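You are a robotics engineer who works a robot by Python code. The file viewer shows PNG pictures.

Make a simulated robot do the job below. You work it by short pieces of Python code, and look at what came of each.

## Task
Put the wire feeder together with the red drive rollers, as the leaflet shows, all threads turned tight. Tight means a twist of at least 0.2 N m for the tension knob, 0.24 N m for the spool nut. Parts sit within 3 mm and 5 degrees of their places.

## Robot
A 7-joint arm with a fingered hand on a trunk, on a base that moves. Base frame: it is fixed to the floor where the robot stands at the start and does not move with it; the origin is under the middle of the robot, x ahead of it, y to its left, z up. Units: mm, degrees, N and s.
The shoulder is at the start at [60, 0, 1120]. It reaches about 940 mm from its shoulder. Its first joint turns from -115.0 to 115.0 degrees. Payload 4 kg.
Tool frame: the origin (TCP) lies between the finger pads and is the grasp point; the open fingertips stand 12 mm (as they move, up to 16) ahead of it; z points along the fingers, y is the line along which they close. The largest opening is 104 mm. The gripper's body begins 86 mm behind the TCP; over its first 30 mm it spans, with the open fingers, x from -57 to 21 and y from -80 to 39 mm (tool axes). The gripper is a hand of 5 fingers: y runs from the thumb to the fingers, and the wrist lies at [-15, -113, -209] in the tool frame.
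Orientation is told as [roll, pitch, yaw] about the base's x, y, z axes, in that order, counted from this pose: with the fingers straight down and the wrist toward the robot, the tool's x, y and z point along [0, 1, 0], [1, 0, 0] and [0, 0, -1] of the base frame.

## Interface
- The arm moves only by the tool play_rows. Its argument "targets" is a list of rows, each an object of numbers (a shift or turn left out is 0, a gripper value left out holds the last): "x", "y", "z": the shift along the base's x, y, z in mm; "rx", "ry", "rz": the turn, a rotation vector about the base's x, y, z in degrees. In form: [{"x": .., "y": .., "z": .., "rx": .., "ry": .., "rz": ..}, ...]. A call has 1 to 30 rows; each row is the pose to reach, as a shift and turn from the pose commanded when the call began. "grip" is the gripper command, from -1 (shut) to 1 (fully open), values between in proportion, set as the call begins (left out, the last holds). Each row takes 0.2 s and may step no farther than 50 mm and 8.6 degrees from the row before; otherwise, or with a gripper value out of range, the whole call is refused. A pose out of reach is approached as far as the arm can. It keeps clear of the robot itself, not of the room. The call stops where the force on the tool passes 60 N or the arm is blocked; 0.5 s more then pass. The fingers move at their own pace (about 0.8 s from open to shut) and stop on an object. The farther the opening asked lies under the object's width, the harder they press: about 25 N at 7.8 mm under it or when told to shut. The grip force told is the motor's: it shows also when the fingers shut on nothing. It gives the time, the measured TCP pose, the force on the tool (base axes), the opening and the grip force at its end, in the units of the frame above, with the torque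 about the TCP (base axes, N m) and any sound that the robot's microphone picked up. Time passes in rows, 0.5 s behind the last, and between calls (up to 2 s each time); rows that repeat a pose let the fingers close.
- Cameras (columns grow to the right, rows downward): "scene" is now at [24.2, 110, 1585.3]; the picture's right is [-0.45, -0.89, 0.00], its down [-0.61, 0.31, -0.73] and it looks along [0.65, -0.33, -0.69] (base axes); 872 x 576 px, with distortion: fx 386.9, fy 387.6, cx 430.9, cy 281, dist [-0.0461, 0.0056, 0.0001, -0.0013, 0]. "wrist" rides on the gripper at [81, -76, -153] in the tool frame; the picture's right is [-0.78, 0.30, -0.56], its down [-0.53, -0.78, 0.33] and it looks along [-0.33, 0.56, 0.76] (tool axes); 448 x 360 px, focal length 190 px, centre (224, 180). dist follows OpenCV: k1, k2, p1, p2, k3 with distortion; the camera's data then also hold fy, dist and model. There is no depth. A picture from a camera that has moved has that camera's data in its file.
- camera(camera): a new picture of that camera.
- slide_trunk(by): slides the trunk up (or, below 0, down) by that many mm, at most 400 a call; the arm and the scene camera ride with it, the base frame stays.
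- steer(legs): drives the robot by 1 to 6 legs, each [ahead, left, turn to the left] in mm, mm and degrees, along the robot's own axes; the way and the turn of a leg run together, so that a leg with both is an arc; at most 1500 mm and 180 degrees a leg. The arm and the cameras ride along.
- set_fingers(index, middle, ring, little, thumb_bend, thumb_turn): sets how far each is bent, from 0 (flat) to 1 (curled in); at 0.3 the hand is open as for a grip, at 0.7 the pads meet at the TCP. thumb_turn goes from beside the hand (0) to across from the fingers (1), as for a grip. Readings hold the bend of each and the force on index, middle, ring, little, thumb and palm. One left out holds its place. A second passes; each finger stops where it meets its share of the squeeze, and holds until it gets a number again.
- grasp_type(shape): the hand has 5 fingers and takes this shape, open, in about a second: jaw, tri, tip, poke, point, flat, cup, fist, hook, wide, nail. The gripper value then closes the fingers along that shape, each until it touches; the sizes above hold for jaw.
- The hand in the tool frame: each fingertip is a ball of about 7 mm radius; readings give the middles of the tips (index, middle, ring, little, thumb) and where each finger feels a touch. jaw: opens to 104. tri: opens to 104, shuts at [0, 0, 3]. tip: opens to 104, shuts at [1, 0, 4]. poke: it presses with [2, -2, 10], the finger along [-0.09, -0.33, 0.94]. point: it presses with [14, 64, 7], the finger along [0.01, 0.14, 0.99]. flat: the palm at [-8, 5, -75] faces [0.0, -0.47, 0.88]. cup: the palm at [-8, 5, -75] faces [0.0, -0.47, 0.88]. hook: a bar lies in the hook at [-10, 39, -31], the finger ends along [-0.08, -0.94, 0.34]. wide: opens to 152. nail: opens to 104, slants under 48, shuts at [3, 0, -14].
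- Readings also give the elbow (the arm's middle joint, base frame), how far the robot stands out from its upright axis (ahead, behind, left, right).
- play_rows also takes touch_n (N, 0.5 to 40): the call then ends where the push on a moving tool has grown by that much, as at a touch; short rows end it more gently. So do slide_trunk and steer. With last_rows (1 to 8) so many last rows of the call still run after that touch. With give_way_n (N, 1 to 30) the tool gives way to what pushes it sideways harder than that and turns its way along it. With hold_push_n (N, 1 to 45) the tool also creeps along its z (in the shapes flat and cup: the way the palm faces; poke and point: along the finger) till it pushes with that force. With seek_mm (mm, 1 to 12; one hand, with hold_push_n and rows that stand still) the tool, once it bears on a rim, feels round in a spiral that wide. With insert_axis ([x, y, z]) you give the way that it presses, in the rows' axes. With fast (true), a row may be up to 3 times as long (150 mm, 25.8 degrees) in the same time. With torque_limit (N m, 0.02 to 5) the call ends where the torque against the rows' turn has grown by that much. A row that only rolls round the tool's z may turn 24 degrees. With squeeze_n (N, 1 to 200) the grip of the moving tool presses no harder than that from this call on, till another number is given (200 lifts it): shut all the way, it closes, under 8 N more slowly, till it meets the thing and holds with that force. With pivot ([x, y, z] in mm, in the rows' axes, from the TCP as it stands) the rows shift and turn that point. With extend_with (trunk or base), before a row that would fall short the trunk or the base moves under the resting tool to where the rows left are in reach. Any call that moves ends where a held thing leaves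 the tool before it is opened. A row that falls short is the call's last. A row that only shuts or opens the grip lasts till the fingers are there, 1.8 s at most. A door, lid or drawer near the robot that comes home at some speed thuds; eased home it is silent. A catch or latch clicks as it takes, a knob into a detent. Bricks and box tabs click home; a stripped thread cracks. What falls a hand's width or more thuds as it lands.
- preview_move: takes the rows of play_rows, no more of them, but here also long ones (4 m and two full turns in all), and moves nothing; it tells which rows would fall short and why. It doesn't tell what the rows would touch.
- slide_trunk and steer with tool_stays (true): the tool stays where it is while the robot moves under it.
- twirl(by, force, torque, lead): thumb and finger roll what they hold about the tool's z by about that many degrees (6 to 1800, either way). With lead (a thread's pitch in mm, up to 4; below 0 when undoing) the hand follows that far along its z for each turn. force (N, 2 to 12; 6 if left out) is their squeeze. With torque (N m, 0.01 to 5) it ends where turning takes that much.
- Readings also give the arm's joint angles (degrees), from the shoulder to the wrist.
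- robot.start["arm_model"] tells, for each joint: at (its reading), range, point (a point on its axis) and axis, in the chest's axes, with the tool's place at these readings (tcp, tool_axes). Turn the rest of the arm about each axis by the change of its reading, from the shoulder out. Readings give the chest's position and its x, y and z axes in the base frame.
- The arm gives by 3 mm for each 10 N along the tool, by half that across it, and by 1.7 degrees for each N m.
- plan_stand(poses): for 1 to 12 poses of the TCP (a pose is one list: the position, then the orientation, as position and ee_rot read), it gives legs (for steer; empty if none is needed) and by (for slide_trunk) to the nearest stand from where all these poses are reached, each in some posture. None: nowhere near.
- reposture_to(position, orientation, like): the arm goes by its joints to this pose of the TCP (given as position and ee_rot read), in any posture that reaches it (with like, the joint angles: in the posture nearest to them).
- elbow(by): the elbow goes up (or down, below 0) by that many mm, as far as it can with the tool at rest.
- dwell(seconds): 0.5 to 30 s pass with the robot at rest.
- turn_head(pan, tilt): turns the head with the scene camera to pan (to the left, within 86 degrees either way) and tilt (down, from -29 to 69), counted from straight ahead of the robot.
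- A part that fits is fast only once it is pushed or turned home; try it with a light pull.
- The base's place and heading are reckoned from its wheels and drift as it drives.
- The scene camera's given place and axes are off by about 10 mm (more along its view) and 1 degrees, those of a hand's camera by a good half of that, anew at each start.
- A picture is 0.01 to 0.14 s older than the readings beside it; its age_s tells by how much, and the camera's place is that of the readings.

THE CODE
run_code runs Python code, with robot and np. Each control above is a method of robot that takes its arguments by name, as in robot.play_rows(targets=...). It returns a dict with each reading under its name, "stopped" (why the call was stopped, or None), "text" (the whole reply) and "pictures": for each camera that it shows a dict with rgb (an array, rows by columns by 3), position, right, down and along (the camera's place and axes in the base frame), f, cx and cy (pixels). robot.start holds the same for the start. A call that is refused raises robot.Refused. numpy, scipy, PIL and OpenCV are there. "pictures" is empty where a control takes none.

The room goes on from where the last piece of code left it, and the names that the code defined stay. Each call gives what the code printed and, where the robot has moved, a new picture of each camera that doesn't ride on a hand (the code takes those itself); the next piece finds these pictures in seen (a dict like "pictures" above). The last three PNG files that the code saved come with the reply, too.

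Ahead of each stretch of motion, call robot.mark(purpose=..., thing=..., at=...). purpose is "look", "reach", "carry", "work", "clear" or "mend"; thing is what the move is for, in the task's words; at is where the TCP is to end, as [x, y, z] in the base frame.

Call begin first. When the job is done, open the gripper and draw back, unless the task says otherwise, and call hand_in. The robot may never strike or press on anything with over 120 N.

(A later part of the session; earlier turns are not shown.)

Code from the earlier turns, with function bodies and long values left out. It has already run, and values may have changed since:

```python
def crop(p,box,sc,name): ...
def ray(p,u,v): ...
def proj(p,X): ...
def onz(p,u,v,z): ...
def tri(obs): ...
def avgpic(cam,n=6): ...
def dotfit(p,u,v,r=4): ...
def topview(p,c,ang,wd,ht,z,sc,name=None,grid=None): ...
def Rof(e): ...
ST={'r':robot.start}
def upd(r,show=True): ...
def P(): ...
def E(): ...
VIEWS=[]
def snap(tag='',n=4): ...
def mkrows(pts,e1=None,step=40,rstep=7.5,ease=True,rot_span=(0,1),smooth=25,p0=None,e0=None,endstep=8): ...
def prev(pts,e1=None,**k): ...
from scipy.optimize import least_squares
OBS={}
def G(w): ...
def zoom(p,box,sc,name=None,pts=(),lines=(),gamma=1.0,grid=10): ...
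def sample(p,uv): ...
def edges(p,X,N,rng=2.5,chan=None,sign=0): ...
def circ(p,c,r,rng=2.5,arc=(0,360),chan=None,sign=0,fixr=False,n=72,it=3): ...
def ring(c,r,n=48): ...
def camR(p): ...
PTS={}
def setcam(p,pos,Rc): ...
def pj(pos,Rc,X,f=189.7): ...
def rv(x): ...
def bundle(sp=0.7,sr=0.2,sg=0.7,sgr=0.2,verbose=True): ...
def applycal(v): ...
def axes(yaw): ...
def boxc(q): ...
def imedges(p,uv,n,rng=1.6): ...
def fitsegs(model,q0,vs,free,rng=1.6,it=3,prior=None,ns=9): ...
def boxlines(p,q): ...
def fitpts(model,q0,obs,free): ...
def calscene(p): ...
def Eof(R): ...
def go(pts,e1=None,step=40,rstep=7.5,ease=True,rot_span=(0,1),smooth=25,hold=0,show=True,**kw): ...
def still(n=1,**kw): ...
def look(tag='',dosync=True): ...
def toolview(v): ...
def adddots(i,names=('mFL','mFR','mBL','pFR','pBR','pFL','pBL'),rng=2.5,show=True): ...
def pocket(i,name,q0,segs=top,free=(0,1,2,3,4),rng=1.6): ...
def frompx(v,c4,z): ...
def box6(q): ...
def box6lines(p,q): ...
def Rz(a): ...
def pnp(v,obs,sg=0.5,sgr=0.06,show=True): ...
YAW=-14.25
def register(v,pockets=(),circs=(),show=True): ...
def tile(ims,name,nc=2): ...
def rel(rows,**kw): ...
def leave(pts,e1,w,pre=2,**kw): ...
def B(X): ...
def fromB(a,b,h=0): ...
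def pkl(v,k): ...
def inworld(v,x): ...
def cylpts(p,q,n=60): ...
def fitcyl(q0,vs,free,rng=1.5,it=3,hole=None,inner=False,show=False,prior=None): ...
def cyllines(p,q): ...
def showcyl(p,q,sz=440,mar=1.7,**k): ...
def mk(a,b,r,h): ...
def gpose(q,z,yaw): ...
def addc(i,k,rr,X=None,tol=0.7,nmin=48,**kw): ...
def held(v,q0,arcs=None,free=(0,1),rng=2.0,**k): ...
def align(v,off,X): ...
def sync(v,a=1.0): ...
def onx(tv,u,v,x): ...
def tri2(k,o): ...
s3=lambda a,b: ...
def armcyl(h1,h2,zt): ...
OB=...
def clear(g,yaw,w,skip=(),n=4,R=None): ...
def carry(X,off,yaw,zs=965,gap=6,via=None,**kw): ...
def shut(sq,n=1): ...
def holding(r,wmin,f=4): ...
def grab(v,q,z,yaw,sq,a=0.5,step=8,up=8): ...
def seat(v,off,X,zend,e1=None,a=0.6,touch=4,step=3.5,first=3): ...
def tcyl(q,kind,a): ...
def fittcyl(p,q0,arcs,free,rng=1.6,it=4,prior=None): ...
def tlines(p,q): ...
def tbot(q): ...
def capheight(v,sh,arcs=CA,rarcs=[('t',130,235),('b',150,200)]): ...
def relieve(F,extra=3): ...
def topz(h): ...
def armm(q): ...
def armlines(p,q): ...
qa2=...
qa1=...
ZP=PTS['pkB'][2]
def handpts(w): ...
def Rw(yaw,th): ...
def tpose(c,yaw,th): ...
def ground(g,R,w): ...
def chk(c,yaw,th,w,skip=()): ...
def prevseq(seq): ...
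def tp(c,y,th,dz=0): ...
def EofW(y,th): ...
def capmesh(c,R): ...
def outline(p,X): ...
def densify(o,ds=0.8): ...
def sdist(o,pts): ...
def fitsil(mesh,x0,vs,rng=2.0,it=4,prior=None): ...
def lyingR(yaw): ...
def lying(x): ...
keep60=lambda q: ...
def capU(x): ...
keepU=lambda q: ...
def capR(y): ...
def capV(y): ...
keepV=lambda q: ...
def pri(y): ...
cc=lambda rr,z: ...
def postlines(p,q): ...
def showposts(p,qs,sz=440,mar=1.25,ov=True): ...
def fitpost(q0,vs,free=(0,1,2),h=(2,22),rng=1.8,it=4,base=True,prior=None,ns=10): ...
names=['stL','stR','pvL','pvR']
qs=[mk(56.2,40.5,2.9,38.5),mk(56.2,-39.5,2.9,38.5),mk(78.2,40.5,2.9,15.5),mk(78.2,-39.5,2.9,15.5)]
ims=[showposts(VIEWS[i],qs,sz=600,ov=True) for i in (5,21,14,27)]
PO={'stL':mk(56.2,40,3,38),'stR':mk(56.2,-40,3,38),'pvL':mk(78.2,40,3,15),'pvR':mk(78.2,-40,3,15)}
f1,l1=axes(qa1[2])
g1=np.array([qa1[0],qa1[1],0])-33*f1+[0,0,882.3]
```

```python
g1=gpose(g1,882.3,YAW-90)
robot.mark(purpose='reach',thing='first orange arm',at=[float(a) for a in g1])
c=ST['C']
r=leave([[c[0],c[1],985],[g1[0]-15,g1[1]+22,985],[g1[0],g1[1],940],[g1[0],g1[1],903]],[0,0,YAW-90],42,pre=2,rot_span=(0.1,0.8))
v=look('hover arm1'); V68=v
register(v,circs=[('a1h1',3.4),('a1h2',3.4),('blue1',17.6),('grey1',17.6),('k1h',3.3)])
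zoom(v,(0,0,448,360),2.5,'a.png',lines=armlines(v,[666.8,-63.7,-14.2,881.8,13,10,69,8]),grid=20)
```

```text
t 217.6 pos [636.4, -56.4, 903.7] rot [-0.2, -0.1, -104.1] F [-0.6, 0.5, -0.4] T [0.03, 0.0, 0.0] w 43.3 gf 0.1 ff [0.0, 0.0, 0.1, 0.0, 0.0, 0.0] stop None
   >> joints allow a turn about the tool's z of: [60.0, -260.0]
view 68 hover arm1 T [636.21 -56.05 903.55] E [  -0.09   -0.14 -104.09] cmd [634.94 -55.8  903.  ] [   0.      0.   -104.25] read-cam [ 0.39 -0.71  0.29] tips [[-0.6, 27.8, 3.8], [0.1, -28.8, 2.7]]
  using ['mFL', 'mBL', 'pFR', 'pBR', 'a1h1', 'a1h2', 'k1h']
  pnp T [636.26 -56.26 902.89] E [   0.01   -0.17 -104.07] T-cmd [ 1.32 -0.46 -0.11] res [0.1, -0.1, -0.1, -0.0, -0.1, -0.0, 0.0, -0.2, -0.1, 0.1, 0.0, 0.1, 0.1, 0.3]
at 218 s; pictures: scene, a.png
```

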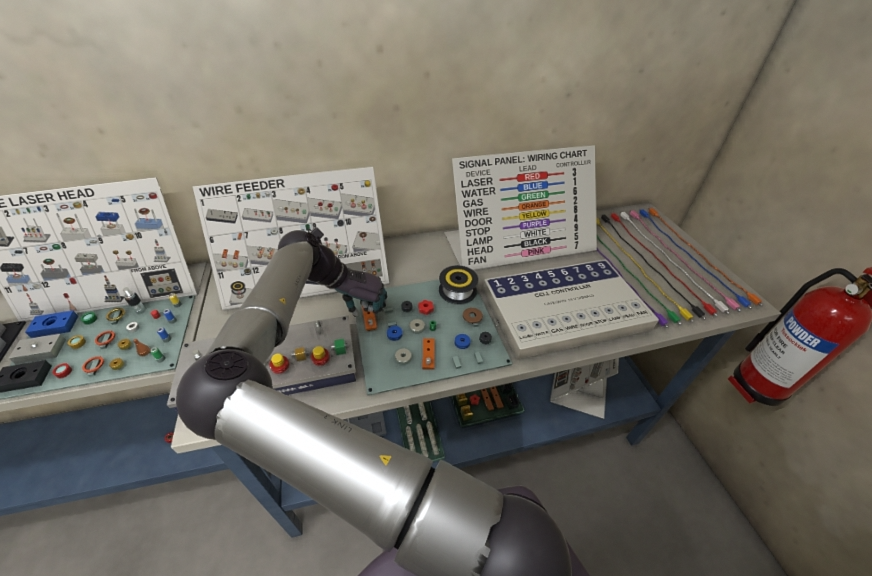

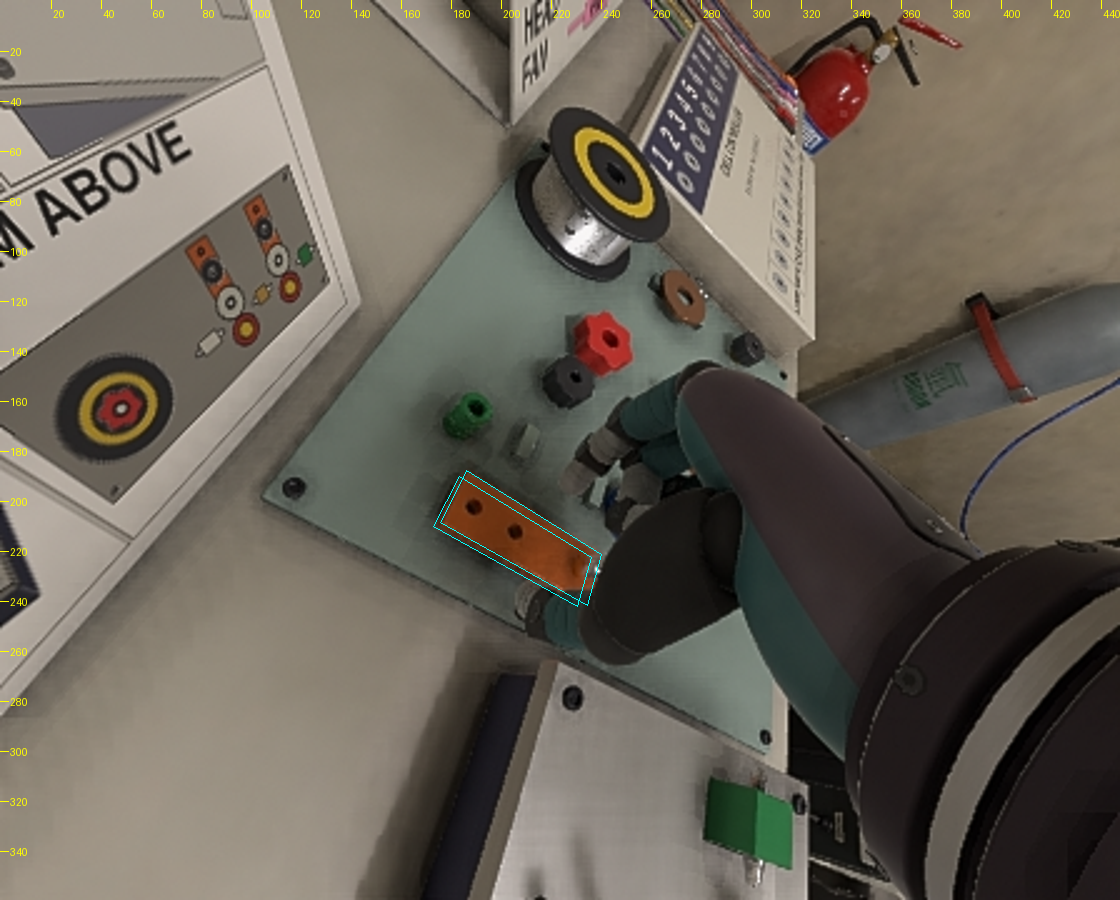

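```python
print(PTS['a1h1'],PTS['a1h2'],PTS['a2h1'],PTS['a2h2'])
h1,h2=PTS['a1h1'],PTS['a1h2']; d=(h2-h1); d[2]=0; d/=np.linalg.norm(d)
q=h1+33*d
r=grab(v,q,882.0,YAW-90,12,a=0.6,step=8,up=7)
v=look('arm1 held')
register(v,circs=[('k1h',3.3)])
print(holding(r,20))
zoom(v,(150,140,290,260),7,'a.png',lines=armlines(v,[666.8,-63.7,-14.2,881.8,13,10,69,8]),grid=10)
```

```text
[666.76 -63.74 881.77] [645.36 -58.34 881.77] [ 507.96 -149.55  873.72] [ 488.48 -139.14  873.71]
t 218.7 pos [635.7, -55.6, 883.2] rot [-0.1, -0.1, -104.1] F [0.1, -0.6, 0.0] T [0.0, 0.01, 0.03] w 43.3 gf 0.1 ff [0.0, 0.0, 0.0, 0.0, 0.1, 0.0] stop None
   >> joints allow a turn about the tool's z of: [60.0, -260.0]
t 220.8 pos [635.7, -55.6, 882.9] rot [-0.2, -0.1, -104.1] F [0.8, -0.9, -1.1] T [0.03, 0.02, 0.0] w 22.3 gf 12.1 ff [11.4, 0.0, 0.1, 0.1, 11.4, 0.0] stop None
   >> mean force: [0.24, 0.16, 0.05] | touch: [[0.8, 11.6, 3.9], -, -, -, [0.2, -15.4, 3.0]] | joints allow a turn about the tool's z of: [60.0, -260.0]
view 69 arm1 held T [636.18 -55.88 882.  ] E [  -0.13   -0.17 -104.13] cmd [635.08 -55.65 882.  ] [   0.      0.   -104.25] read-cam [-0.96  0.57  1.8 ] tips [[1.2, 14.7, 4.1], [0.2, -20.5, 3.2]]
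  using ['mBL', 'pBR', 'k1h']
  pnp T [635.93 -56.01 881.79] E [  -0.11   -0.21 -104.17] T-cmd [ 0.85 -0.36 -0.21] res [-0.2, 0.0, 0.3, -0.2, 0.2, 0.3]
True
at 221 s; pictures: scene, a.png
```

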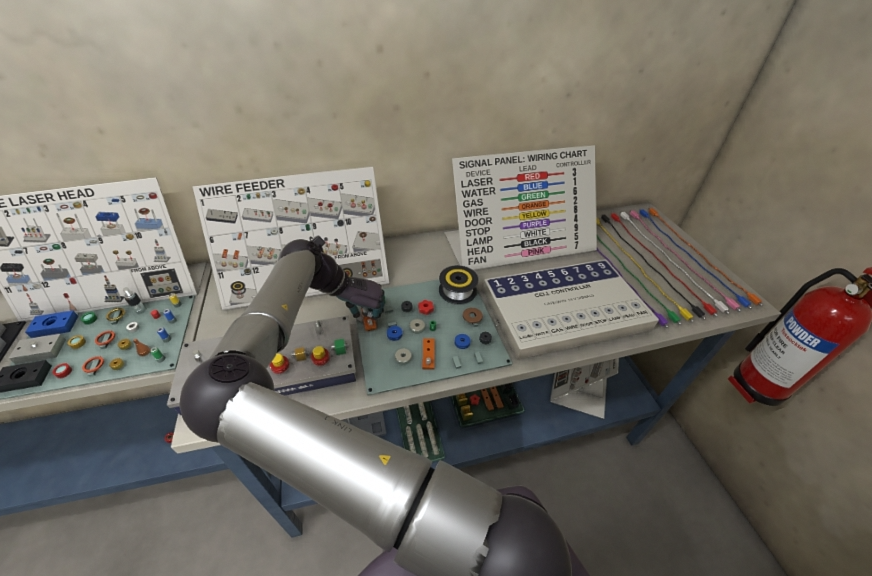

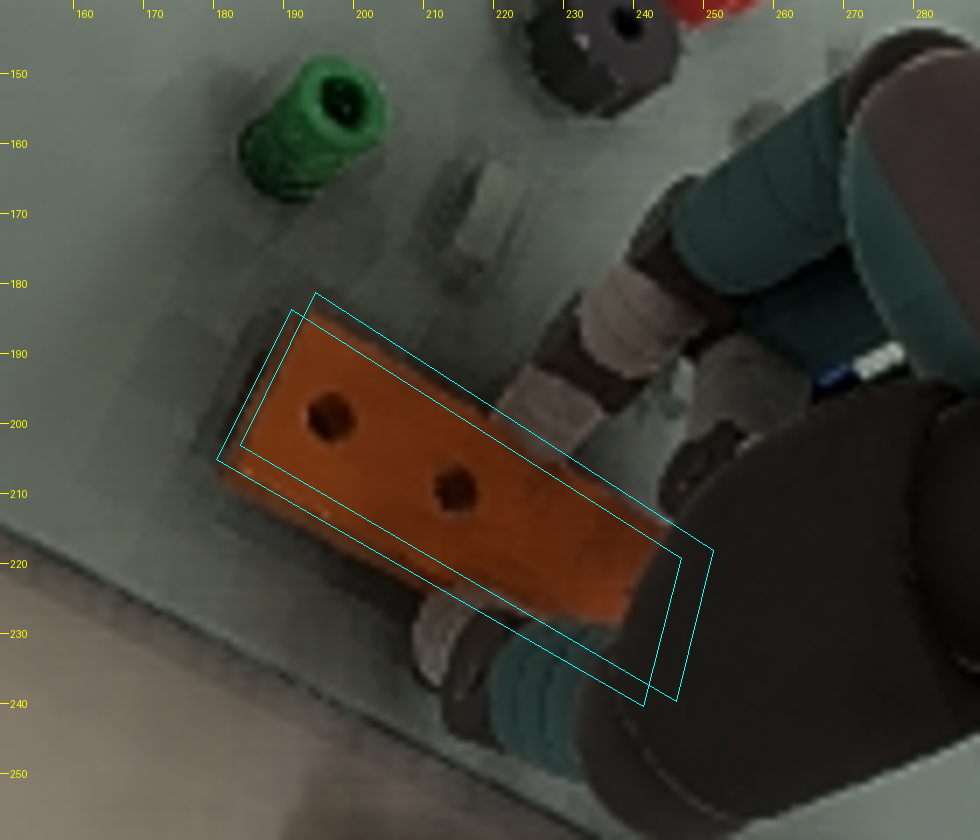

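```python
def holesU(v,z,g1,g2,r=3.4):
    tv=toolview(v); o=[]
    for g in (g1,g2):
        f=circ(tv,np.array([g[0],g[1],z]),r,rng=2.5)
        o.append(f)
    return tv,o
zt=881.8-v['T'][2]
tv,o=holesU(v,zt,(-2.5,32),(-2.5,10))
print(zt,o)
```

```text
0.009855773048570882 [{'c': array([-2.59, 31.87,  0.01]), 'r': np.float64(3.5347021656174724), 'uv': array([196.85, 199.16]), 'rms': 0.0975566670962414, 'n': 72, 'pts': array([[198.23, 196.08],
       [198.  , 195.84],
       [197.71, 195.71],
       [197.42, 195.6 ],
       [197.12, 195.52],
       [196.82, 195.57],
       [196.53, 195.55],
       [196.26, 195.65],
       [195.98, 195.68],
       [195.74, 195.84],
       [195.53, 196.01],
       [195.33, 196.21],
       [195.11, 196.33],
       [194.9 , 196.48],
       [194.71, 196.64],
       [194.46, 196.76],
       [194.22, 196.9 ],
       [193.99, 197.07],
       [193.85, 197.33],
       [193.65, 197.56],
       [193.66, 197.88],
       [193.59, 198.18],
       [193.56, 198.48],
       [193.54, 198.79],
       [193.56, 199.1 ],
       [193.59, 199.41],
       [193.57, 199.73],
       [193.57, 200.07],
       [193.69, 200.39],
       [193.83, 200.69],
       [194.07, 200.94],
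       [194.33, 201.15],
       [194.53, 201.4 ],
       [194.74, 201.64],
       [194.97, 201.85],
       [195.22, 202.04],
       [195.48, 202.21],
       [195.71, 202.45],
       [196.  , 202.57],
       [196.29, 202.67],
       [196.59, 202.64],
       [196.88, 202.69],
       [197.15, 202.6 ],
       [197.41, 202.49],
       [197.68, 202.45],
       [197.93, 202.39],
       [198.18, 202.3 ],
       [198.42, 202.19],
       [198.69, 202.15],
       [198.97, 202.07],
       [199.18, 201.89],
       [199.36, 201.68],
       [199.53, 201.45],
       [199.68, 201.21],
       [199.81, 200.96],
       [200.  , 200.73],
       [200.26, 200.51],
       [200.32, 200.19],
       [200.35, 199.87],
       [200.36, 199.55],
       [200.25, 199.21],
       [200.12, 198.9 ],
       [199.88, 198.62],
       [199.71, 198.35],
       [199.61, 198.08],
       [199.48, 197.81],
       [199.41, 197.51],
       [199.24, 197.26],
       [199.06, 197.02],
       [198.91, 196.73],
       [198.69, 196.52],
       [198.45, 196.33]])}, {'c': array([-1.93, 10.1 ,  0.01]), 'r': np.float64(3.5209114543061037), 'uv': array([214.69, 209.34]), 'rms': 0.17775775541303707, 'n': 65, 'pts': array([[215.81, 206.4 ],
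       [215.57, 206.26],
       [215.34, 206.06],
       [215.1 , 205.78],
       [214.82, 205.72],
       [214.55, 205.77],
       [214.31, 206.05],
       [214.12, 206.35],
       [213.98, 206.67],
       [213.81, 206.82],
       [213.67, 206.98],
       [213.5 , 207.07],
       [213.35, 207.17],
       [213.14, 207.21],
       [212.94, 207.28],
       [212.67, 207.31],
       [212.4 , 207.37],
       [212.05, 207.43],
       [211.86, 207.63],
       [211.69, 207.87],
       [211.61, 208.16],
       [211.65, 208.49],
       [211.71, 208.81],
       [211.71, 209.11],
       [211.65, 209.42],
       [211.61, 209.74],
       [211.6 , 210.07],
       [211.85, 210.34],
       [212.04, 210.6 ],
       [212.25, 210.83],
       [212.39, 211.09],
       [212.5 , 211.4 ],
       [212.57, 211.77],
       [212.73, 212.07],
       [212.96, 212.29],
       [213.25, 212.4 ],
       [213.53, 212.48],
       [213.83, 212.44],
       [214.1 , 212.45],
       [214.35, 212.43],
       [214.59, 212.48],
       [214.82, 212.42],
       [215.05, 212.42],
       [215.27, 212.4 ],
       [215.5 , 212.36],
       [215.74, 212.39],
       [215.96, 212.3 ],
       [216.16, 212.19],
       [216.45, 212.23],
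       [216.76, 212.22],
       [217.06, 212.17],
       [217.24, 211.95],
       [217.4 , 211.7 ],
       [217.53, 211.44],
       [217.57, 211.12],
       [217.66, 210.84],
       [217.64, 210.51],
       [217.6 , 210.2 ],
       [217.54, 209.89],
       [217.54, 209.6 ],
       [217.51, 209.31],
       [217.47, 209.03],
       [217.48, 208.72],
       [217.39, 208.44],
       [217.36, 208.12],
       [217.22, 207.84],
       [217.01, 207.62],
       [216.84, 207.38],
       [216.66, 207.14],
       [216.47, 206.93],
       [216.26, 206.73],
       [216.04, 206.55]])}]
at 221 s; pictures: none, as the robot has not moved
```

```python
H1=o[0]['c'].copy(); H2=o[1]['c'].copy()
def ayaw(H1,H2): return np.degrees(np.arctan2(-(H1-H2)[0],(H1-H2)[1]))
ya=YAW-90-ayaw(H1,H2); print(ya)
OB.pop('arm1')
X=np.array([PO['stL'][0],PO['stL'][1],ZP+38])
off=H2+[0,0,-8]
robot.mark(purpose='carry',thing='first orange arm',at=[float(a) for a in X-Rz(ya)@off+[0,0,-35]])
r=carry(X,off,ya,zs=972,gap=5)
v=look('arm1 over stud'); V70=v
register(v)
tv,o=holesU(v,H1[2],H1,H2)
print([(f['c'],round(f['r'],2),f['n']) for f in o])
ims=[zoom(v,(0,0,448,360),1.6,grid=20),zoom(v,(150,150,270,246),6,lines=postlines(v,PO['stL'])+postlines(v,PO['pvL'])+postlines(v,PO['stR'])+postlines(v,PO['pvR']))]
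tile(ims,'a.png')
```

```text
-105.97085033410036
t 223.5 pos [622.9, 144.4, 962.2] rot [-0.2, -0.1, -106.0] F [0.2, 0.0, -0.9] T [0.0, -0.03, -0.05] w 21.4 gf 12.4 ff [10.8, 0.0, 0.0, 0.1, 10.8, 0.1] stop None
   >> touch: [[-0.2, 11.6, 4.0], -, -, -, [0.4, -15.8, 3.7]] | joints allow a turn about the tool's z of: [30.0, -270.0]
view 70 arm1 over stud T [623.21 143.96 960.96] E [  -0.13   -0.11 -105.96] cmd [622.59 143.36 960.68] [   0.      0.   -105.97] read-cam [-0.62  0.88  2.48] tips [[0.1, 15.4, 4.1], [-0.2, -20.7, 2.1]]
  using ['mBL', 'pBR']
  pnp T [622.77 143.67 960.23] E [  -0.12   -0.13 -105.96] T-cmd [ 0.18  0.32 -0.45] res [0.1, 0.1, 0.2, 0.0]
[(array([-1.8 , 31.58,  0.01]), np.float64(3.6), 67), (array([-1.02,  8.8 ,  0.01]), np.float64(2.88), 58)]
at 223 s; pictures: scene, a.png
```

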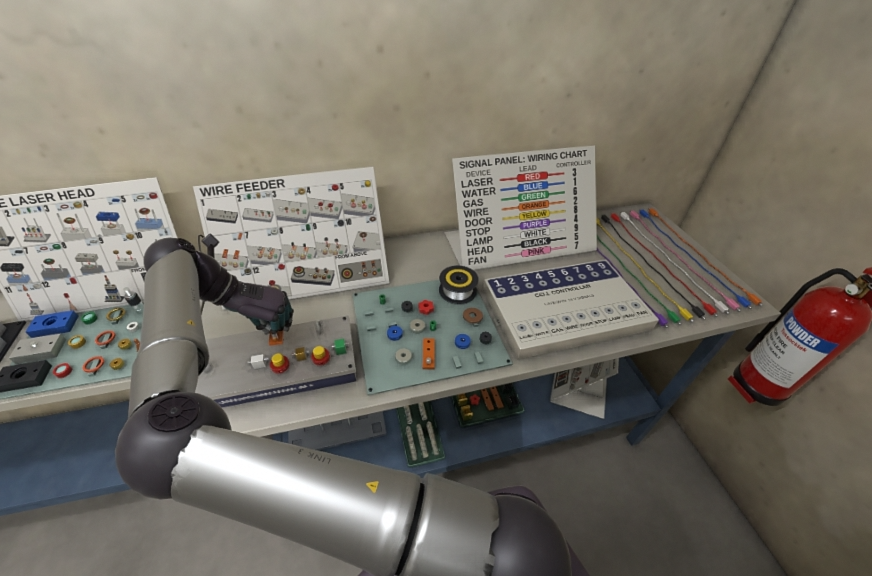

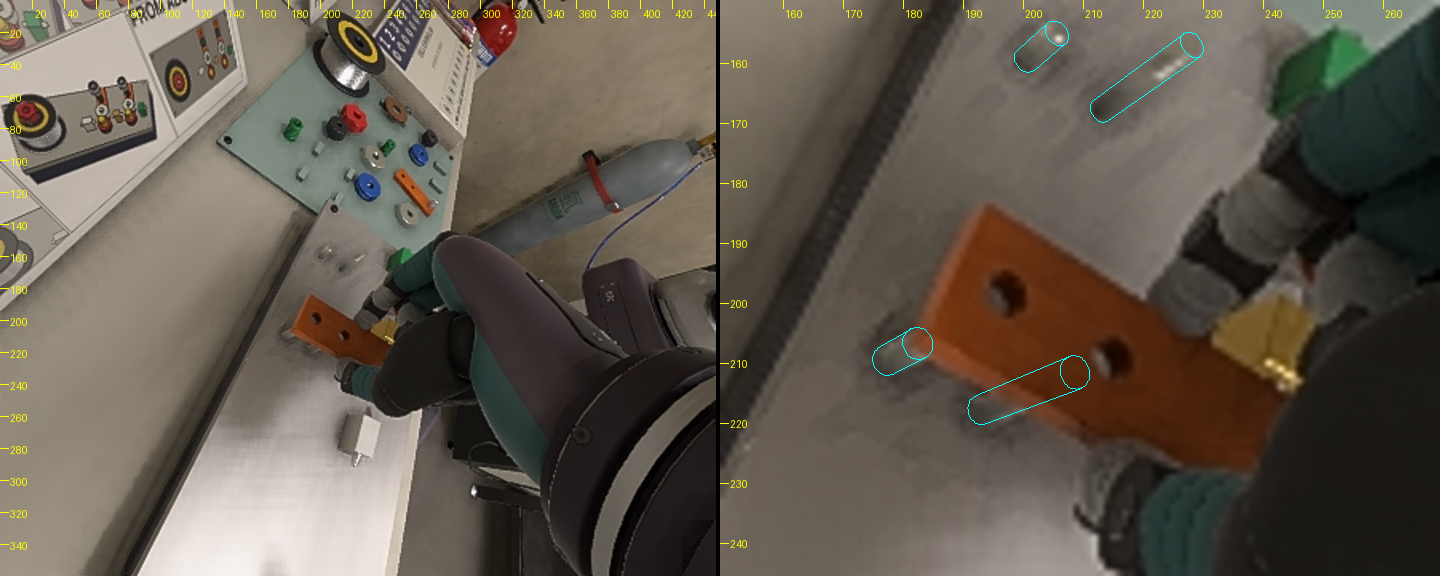

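```python
def armU(q):
    # q: hole2 x,y,z(top), yaw (about z, 0 = hole1 toward +y), pitch (about x), roll (about y)
    R=Rz(q[3])@rv([q[4],0,0])@rv([0,q[5],0]); c=np.array(q[:3]); o={}
    for n,(a,b) in {'BL':(-13,32),'BR':(13,32),'FR':(13,-47),'FL':(-13,-47)}.items():
        o['t'+n]=c+R@[a,b,0]; o['b'+n]=c+R@[a,b,-8]
    o['h2']=c; o['h1']=c+R@[0,22,0]; o['R']=R
    return o
def armUl(p,q):
    M=armU(q); L=[proj(p,[M[k] for k in ks]) for ks in (['tBL','tBR','tFR','tFL','tBL'],['bBR','bBL','bFL'])]
    a=np.linspace(0,2*np.pi,30); C=np.stack([3.5*np.cos(a),3.5*np.sin(a),0*a],1)@M['R'].T
    return L+[proj(p,M[k]+C) for k in ('h1','h2')]
q0=[H2[0],H2[1],H2[2],ayaw(H1,H2),0,0]
ims=[zoom(toolview(w),(175,175,255,240),9,lines=armUl(toolview(w),q0),gamma=0.7) for w in (VIEWS[69],VIEWS[70])]+[zoom(toolview(w),(175,175,255,240),9,gamma=0.7) for w in (VIEWS[69],VIEWS[70])]
tile(ims,'a.png')
```

```text
at 223 s; pictures: a.png
```

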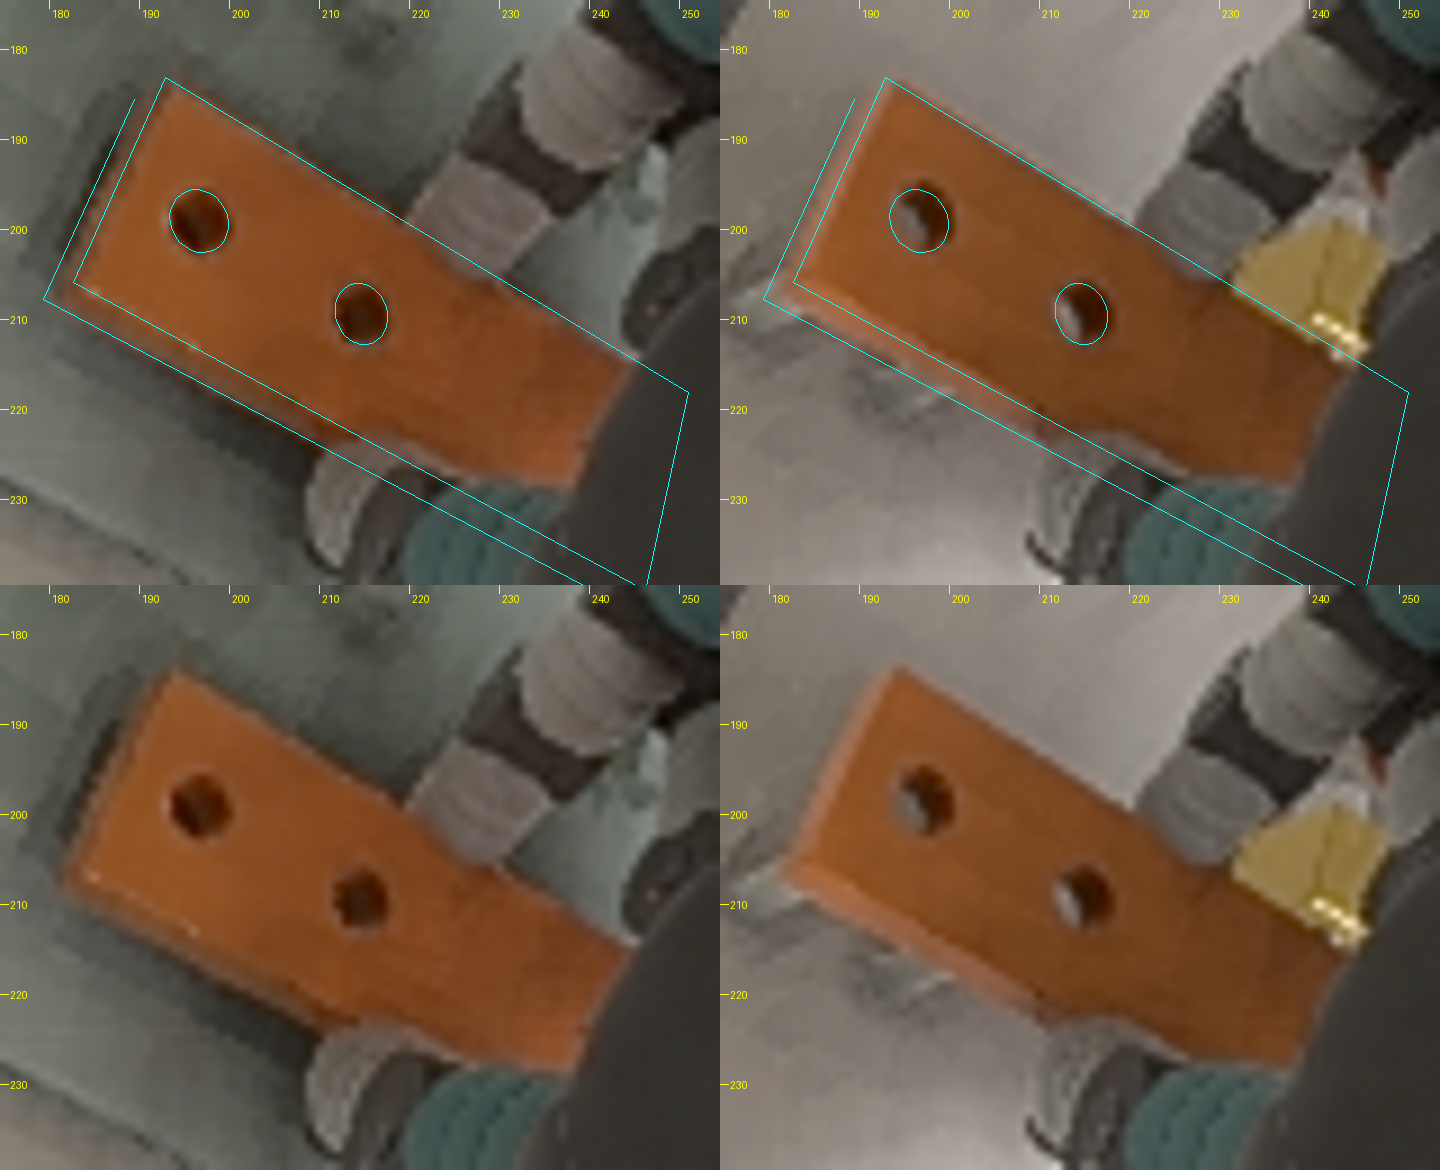

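```python
def harc(v,H,arc=(-130,40)):
    f=circ(toolview(v),H,3.5,rng=1.6,arc=arc,fixr=True,n=36,sign=1); return f['c'],f['rms']
for w in (VIEWS[69],VIEWS[70]): print([harc(w,H) for H in (H1,H2)])
i=70
print({k:OBS[(j,k)] for (j,k) in OBS if j==70})
for k in ['mFL','mFR','mBL','pFR','pBR','pFL','pBL','blue1','grey1','grey2','k1h','k2h']: print(k,proj(v,PTS[k])[0])
register(v,circs=[('blue1',17.6),('grey1',17.6),('grey2',17.6)])
for n in ('stR','pvR','stL','pvL'):
    q=PO[n]; h={'stR':(2,22),'pvR':(2,13),'stL':(1,9),'pvL':(1,7)}[n]
    qq,e=fitpost(q,[v],free=(0,1),h=h); print(n,B([qq[0],qq[1],ZP]),e)
print('hole2',B(inworld(v,H2)),'hole1',B(inworld(v,H1)))
```

```text
[(array([-2.47, 31.86,  0.01]), 0.10068878095463561), (array([-1.93, 10.01,  0.01]), 0.10446828312898732)]
[(array([-1.5 , 31.72,  0.01]), 0.10292918289744232), (array([-1.53,  9.43,  0.01]), 0.19680964798276201)]
{'mBL': array([142.19,  87.11]), 'pBR': array([208.7 , 129.98])}
mFL [267.12 178.71]
mFR [282.13  98.56]
mBL [142.26  87.18]
pFR [268.47 174.55]
pBR [208.93 130.01]
pFL [210.41 488.35]
pBL [ 28.29 505.1 ]
blue1 [231.4  115.34]
grey1 [256.13 133.37]
grey2 [234.68  97.65]
k1h [212.36  77.82]
k2h [270.39  84.76]
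  using ['mBL', 'pBR', 'blue1']
  pnp T [622.7  143.77 960.35] E [  -0.13   -0.13 -105.97] T-cmd [ 0.11  0.41 -0.33] res [-0.0, 0.0, 0.1, -0.0, 0.4, 0.1]
stR [ 56.13 -40.22   0.  ] 0.1
pvR [ 78.44 -39.7    0.  ] 0.1
stL [55.73 40.86  0.  ] 0.3
pvL [76.93 38.86  0.  ] 0.09
hole2 [56.2  40.42 50.65] hole1 [77.98 40.42 50.6 ]
at 223 s; pictures: none, as the robot has not moved
```

```python
H1=np.array([-2.1,31.8,0.]); H2=np.array([-1.7,9.8,0.])
print(B(inworld(v,H2)),B(inworld(v,H1)))
r=seat(v,H2+[0,0,-8],X,922.2,a=0.6,touch=3,step=3.5,first=3)
v=look('arm1 down'); register(v,circs=[('blue1',17.6)])
print('hole2',B(inworld(v,H2)),'hole1',B(inworld(v,H1)))
q0=[H2[0],H2[1],H2[2],ayaw(H1,H2),0,0]
ims=[zoom(v,(160,160,270,250),6.5,gamma=0.7),zoom(v,(160,160,270,250),6.5,gamma=0.7,lines=armUl(toolview(v),q0)+postlines(v,PO['stL'])+postlines(v,PO['pvL']))]
tile(ims,'a.png')
```

```text
[55.9  40.2  50.64] [77.9  39.94 50.59]
t 225.5 pos [622.8, 143.8, 942.5] rot [-0.2, -0.1, -106.0] F [-0.2, 0.2, 2.4] T [0.02, -0.01, 0.03] w 21.6 gf 11.9 ff [11.2, 0.0, 0.0, 0.0, 11.0, 0.0] stop stopped in row 8: the force on the tool changed by as much as was asked; the commanded pose now lies on the row's line, as far along as the tool got
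   >> touch: [[-1.4, 11.3, 3.9], -, -, -, [0.2, -14.3, 2.8]] | joints allow a turn about the tool's z of: [30.0, -270.0] | stopped in row 8: the force on the tool changed by as much as was asked; the commanded pose now lies on the row's line, as far along as the tool got
view 71 arm1 down T [623.03 143.44 943.44] E [  -0.11   -0.09 -105.97] cmd [622.8 143.8 942.5] [  -0.2   -0.1 -106. ] read-cam [-0.46  0.73 -1.88] tips [[0.1, 14.9, 3.8], [-0.2, -20.7, 2.1]]
  using ['pBR']
  pnp T [623.24 143.58 943.68] E [  -0.05   -0.05 -105.97] T-cmd [ 0.44 -0.22  1.18] res [-0.1, 0.2]
hole2 [56.47 40.16 33.98] hole1 [78.47 39.9  33.96]
at 225 s; pictures: scene, a.png
```

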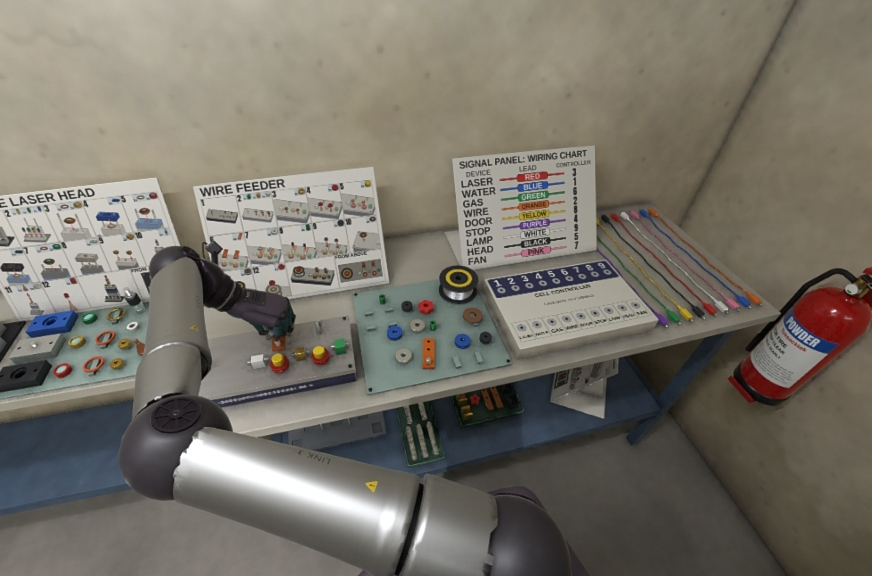

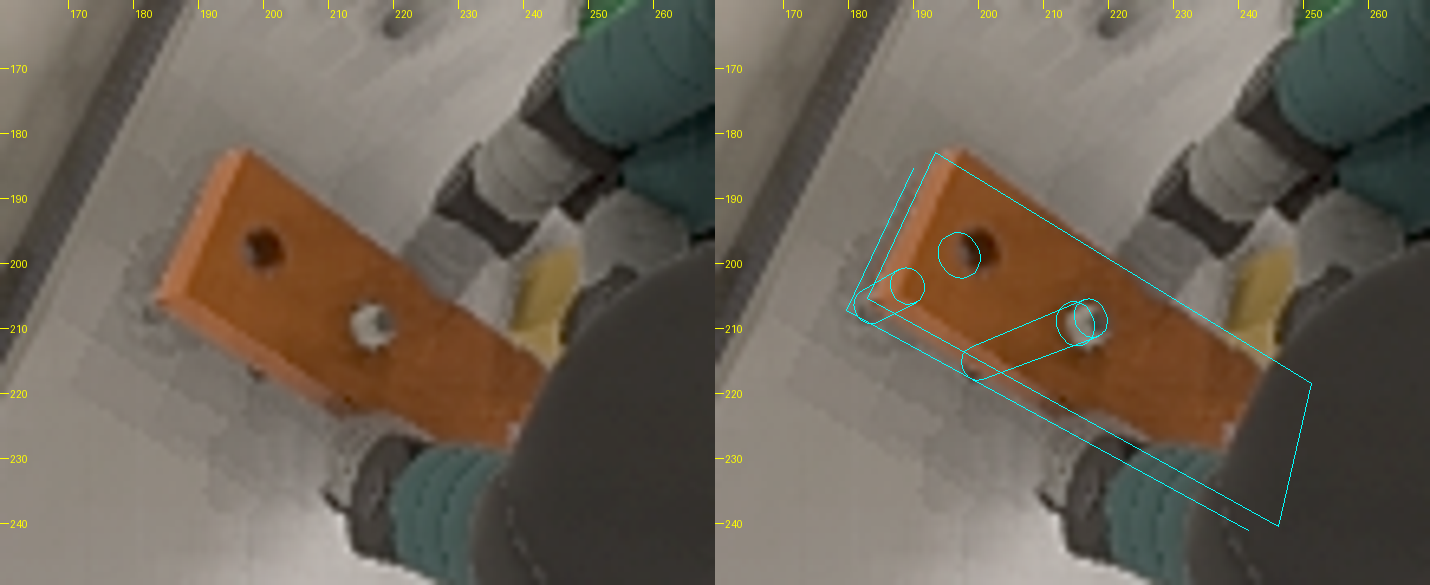

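```python
def fitarm(tv,q0,free,prior=None,rng=2.5,it=4,holes=('h1','h2'),segs=None):
    q=np.array(q0,float); free=list(free)
    segs=segs or [('tBR','tFR',0.03,0.36),('tBR','tFR',0.56,0.72),('bBL','bFL',0.03,0.33),('bBL','bBR',0.1,0.9),('tBL','tBR',0.1,0.9)]
    def pts(q):
        M=armU(q); o=[]
        for a,b,t0,t1 in segs:
            t=np.linspace(t0,t1,9)[:,None]; o.append(M[a]*(1-t)+M[b]*t)
        a=np.radians(np.linspace(-150,100,16)); C=np.stack([3.5*np.cos(a),3.5*np.sin(a),0*a],1)@M['R'].T
        for h in holes: o.append(M[h]+C)
        return o
    for k in range(it):
        data=[]
        for X in pts(q):
            uv=proj(tv,X); d=np.gradient(uv,axis=0); n=np.stack([-d[:,1],d[:,0]],1); n/=np.linalg.norm(n,axis=1)[:,None]
            e,m=imedges(tv,uv,n,rng if k==0 else 1.2); data.append((n,e,m>1.5))
        def res(x):
            qq=q.copy(); qq[free]=x
            o=[((proj(tv,X)-e)*n).sum(1)[ok] for X,(n,e,ok) in zip(pts(qq),data)]
            if prior: o.append(np.atleast_1d(prior(qq)))
            return np.concatenate(o)
        s=least_squares(res,q[free],loss='cauchy',f_scale=0.3); q[free]=s.x
    return q,round(float(np.median(np.abs(s.fun))),2)
def pinchprior(c0,wt=2):
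    def f(q):
        M=armU(q); c=M['h2']+M['R']@[0,-9.8,-4]
        return [wt*(c[1]-c0[0]),wt*(c[2]-c0[1]),0.5*q[5]]
    return f
for i,q0 in ((69,[-1.9,10,0,1.7,0,0]),(70,[-1.7,9.8,0,1,0,0]),(71,[-1.7,9,1.7,1,9,0])):
    tv=toolview(VIEWS[i]); q,e=fitarm(tv,q0,range(6),pinchprior((0,-4),1),holes=('h1',) if i==71 else ('h1','h2')); print(i,q,e, B(inworld(VIEWS[i],armU(q)['h2']+armU(q)['R']@[0,0,-4])))
qa=q
zoom(tv,(170,170,260,240),11,'a.png',gamma=0.7,lines=armUl(tv,q))
```

```text
69 [-1.04  8.93 -2.    1.44  0.42  0.18] 0.19 [ 116.99 -150.53  -33.92]
70 [-1.29  9.23 -0.14  0.45  0.28  4.59] 0.17 [55.33 40.11 46.51]
71 [ 0.07  7.38 -2.19  1.07  8.08  0.22] 0.1 [54.56 38.46 27.83]
at 225 s; pictures: a.png
```

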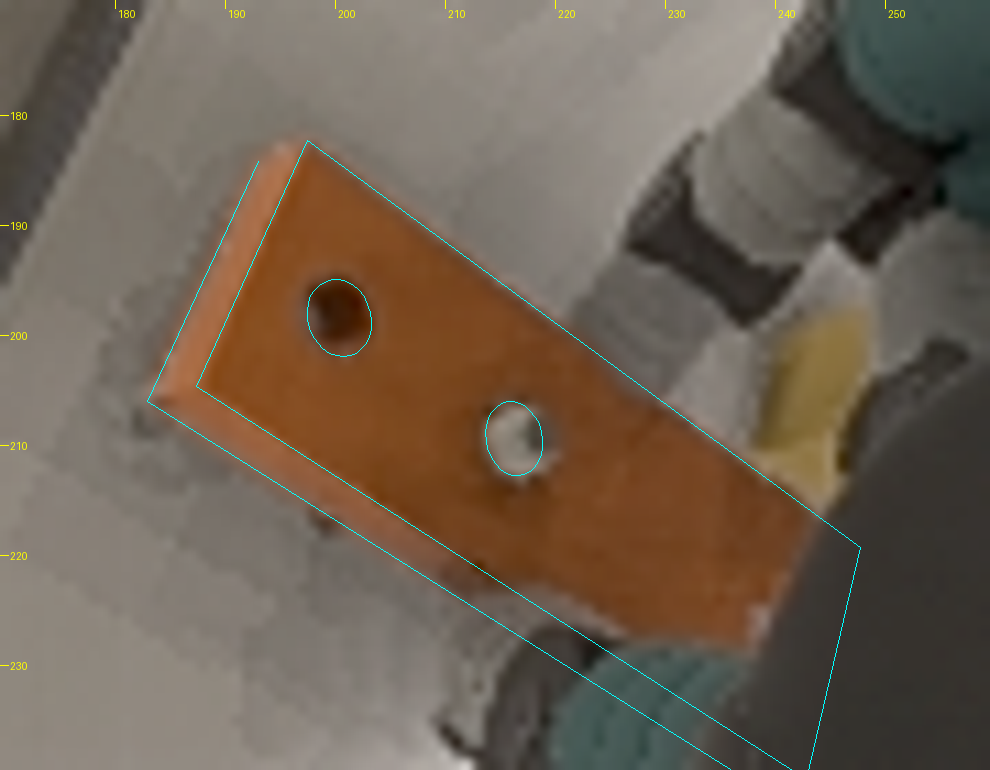

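```python
robot.mark(purpose='carry',thing='first orange arm',at=[622.8,143.8,922])
ux=Rz(ya)@np.array([1.,0,0]); piv=Rz(ya)@np.array([-1.5,9.5,-2.6])
def prow(th,dz,dx=(0,0,0)):
    w=ux*th; s=piv-rv(w)@piv; return np.r_[s+[0,0,dz]+np.array(dx),w]
rows=[prow(-4.5,0.5),prow(-9,0.5),prow(-9,-2.5),prow(-9,-5.5),prow(-9,-8.5)]
r=rel(rows,touch_n=3)
v=look('arm1 levelled'); register(v,circs=[('blue1',17.6)])
tv=toolview(v); q,e=fitarm(tv,qa,range(6),pinchprior((0,-4),1),holes=('h1',)); print(q,e)
M=armU(q); print('h2',B(inworld(v,M['h2']+M['R']@[0,0,-4])),'h1',B(inworld(v,M['h1']+M['R']@[0,0,-8])))
ims=[zoom(v,(160,160,270,250),6.5,gamma=0.7),zoom(v,(160,160,270,250),6.5,gamma=0.7,lines=armUl(tv,q)+postlines(v,PO['stL'])+postlines(v,PO['pvL']))]
tile(ims,'a.png')
```

```text
t 226.9 pos [623.9, 143.8, 938.6] rot [-9.3, 0.1, -105.9] F [-0.8, 0.7, 0.2] T [-0.01, 0.01, 0.0] w 21.4 gf 12.3 ff [10.9, 0.1, 0.1, 0.0, 10.9, 0.0] stop None
   >> touch: [[-0.4, 10.7, 3.8], -, -, -, [-0.2, -15.1, 3.4]] | joints allow a turn about the tool's z of: [10.0, -240.0]
view 72 arm1 levelled T [623.8  143.88 937.45] E [  -9.26    0.01 -105.93] cmd [623.3  143.66 935.45] [  -9.2    -0.1  -105.98] read-cam [ 0.2  -0.15  2.29] tips [[0.1, 14.9, 3.8], [-0.2, -20.7, 2.1]]
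  using ['mBL', 'pBR', 'blue1']
  pnp T [623.67 143.97 936.53] E [  -9.25   -0.04 -105.96] T-cmd [0.37 0.31 1.07] res [-0.0, 0.1, -0.1, -0.1, 0.1, 0.0]
[ 0.34  7.7  -4.17  1.78  4.51  0.17] 0.12
h2 [53.53 38.71 17.5 ] h1 [75.13 38.76 11.7 ]
at 227 s; pictures: scene, a.png
```

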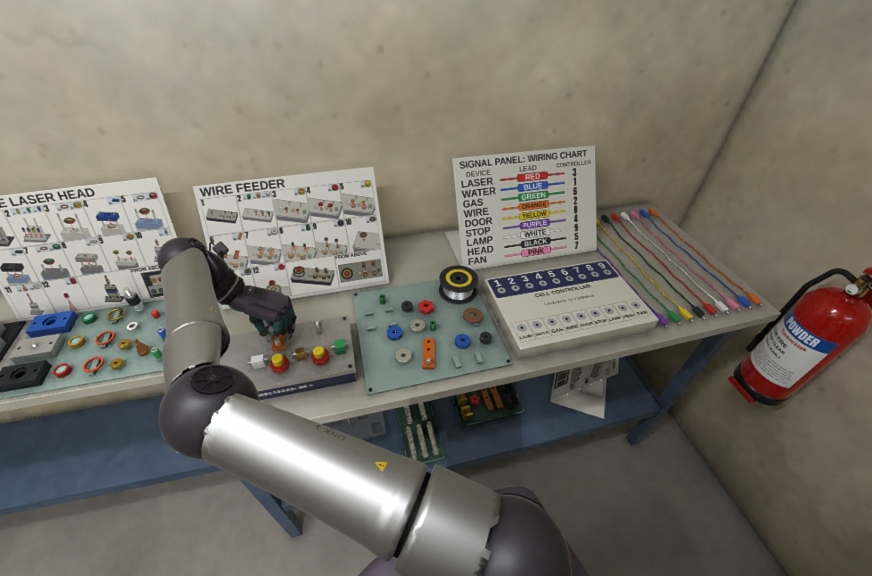

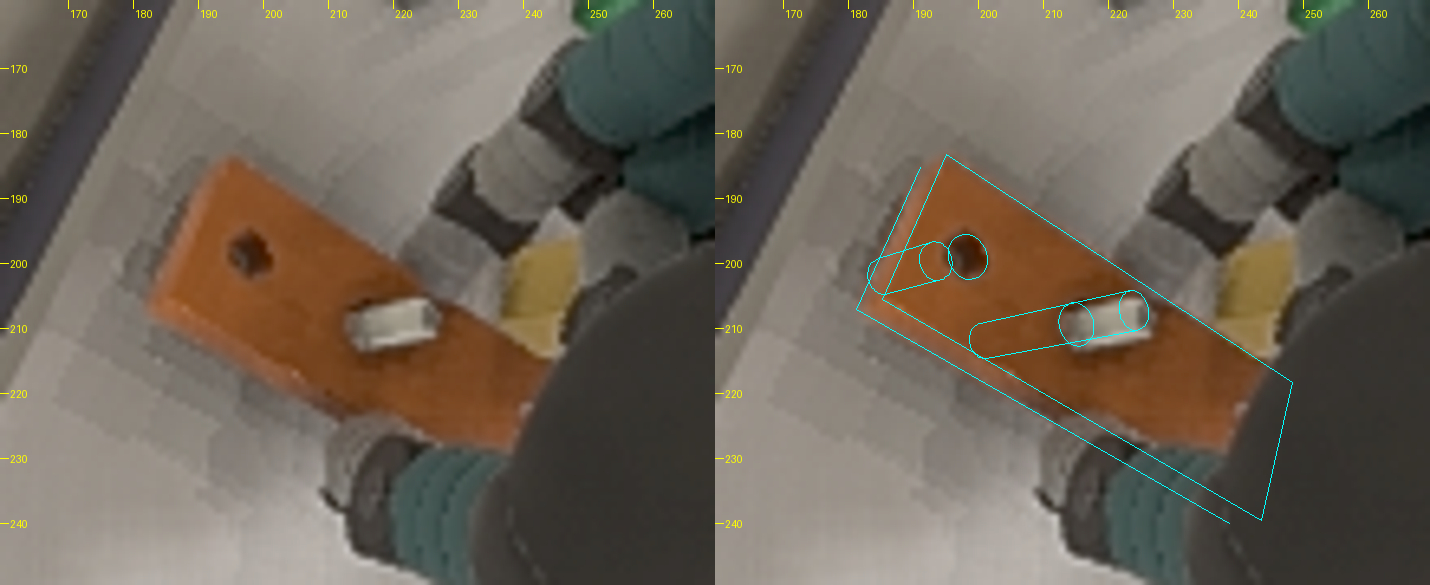

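```python
r=rel([[0,0,-2.5],[0,0,-5],[0,0,-7.5],[0,0,-10],[0,0,-12.5],[0,0,-14]],touch_n=3)
v=look('arm1 on both'); register(v,circs=[('blue1',17.6)])
tv=toolview(v); q,e=fitarm(tv,q,range(6),pinchprior((0,-4),1),holes=()); print(q,e)
ims=[zoom(v,(160,160,270,250),6.5,gamma=0.7),zoom(v,(160,160,270,250),6.5,gamma=0.7,lines=armUl(tv,q)+postlines(v,PO['stL'])+postlines(v,PO['pvL']))]
tile(ims,'a.png')
```

```text
t 228.5 pos [622.8, 143.8, 922.6] rot [-9.3, 0.1, -105.9] F [-0.6, 0.5, 0.0] T [0.0, 0.02, 0.0] w 21.4 gf 12.2 ff [12.0, 0.0, 0.1, 0.0, 11.1, 0.0] stop None
   >> touch: [[0.3, 11.3, 5.2], -, -, -, [-0.3, -15.3, 2.3]] | joints allow a turn about the tool's z of: [10.0, -240.0]
view 73 arm1 on both T [623.45 143.93 921.95] E [  -9.26    0.02 -105.93] cmd [623.3  143.66 921.45] [  -9.2    -0.1  -105.98] read-cam [-1.31 -0.27  1.3 ] tips [[0.1, 14.9, 3.8], [-0.2, -20.7, 2.1]]
  using ['mBL']
  pnp T [623.77 143.7  921.81] E [  -9.24   -0.06 -105.96] T-cmd [0.47 0.05 0.36] res [0.1, -0.1]
[ 0.79  9.01 -5.02  3.47  9.38 -0.09] 0.29
at 228 s; pictures: scene, a.png
```

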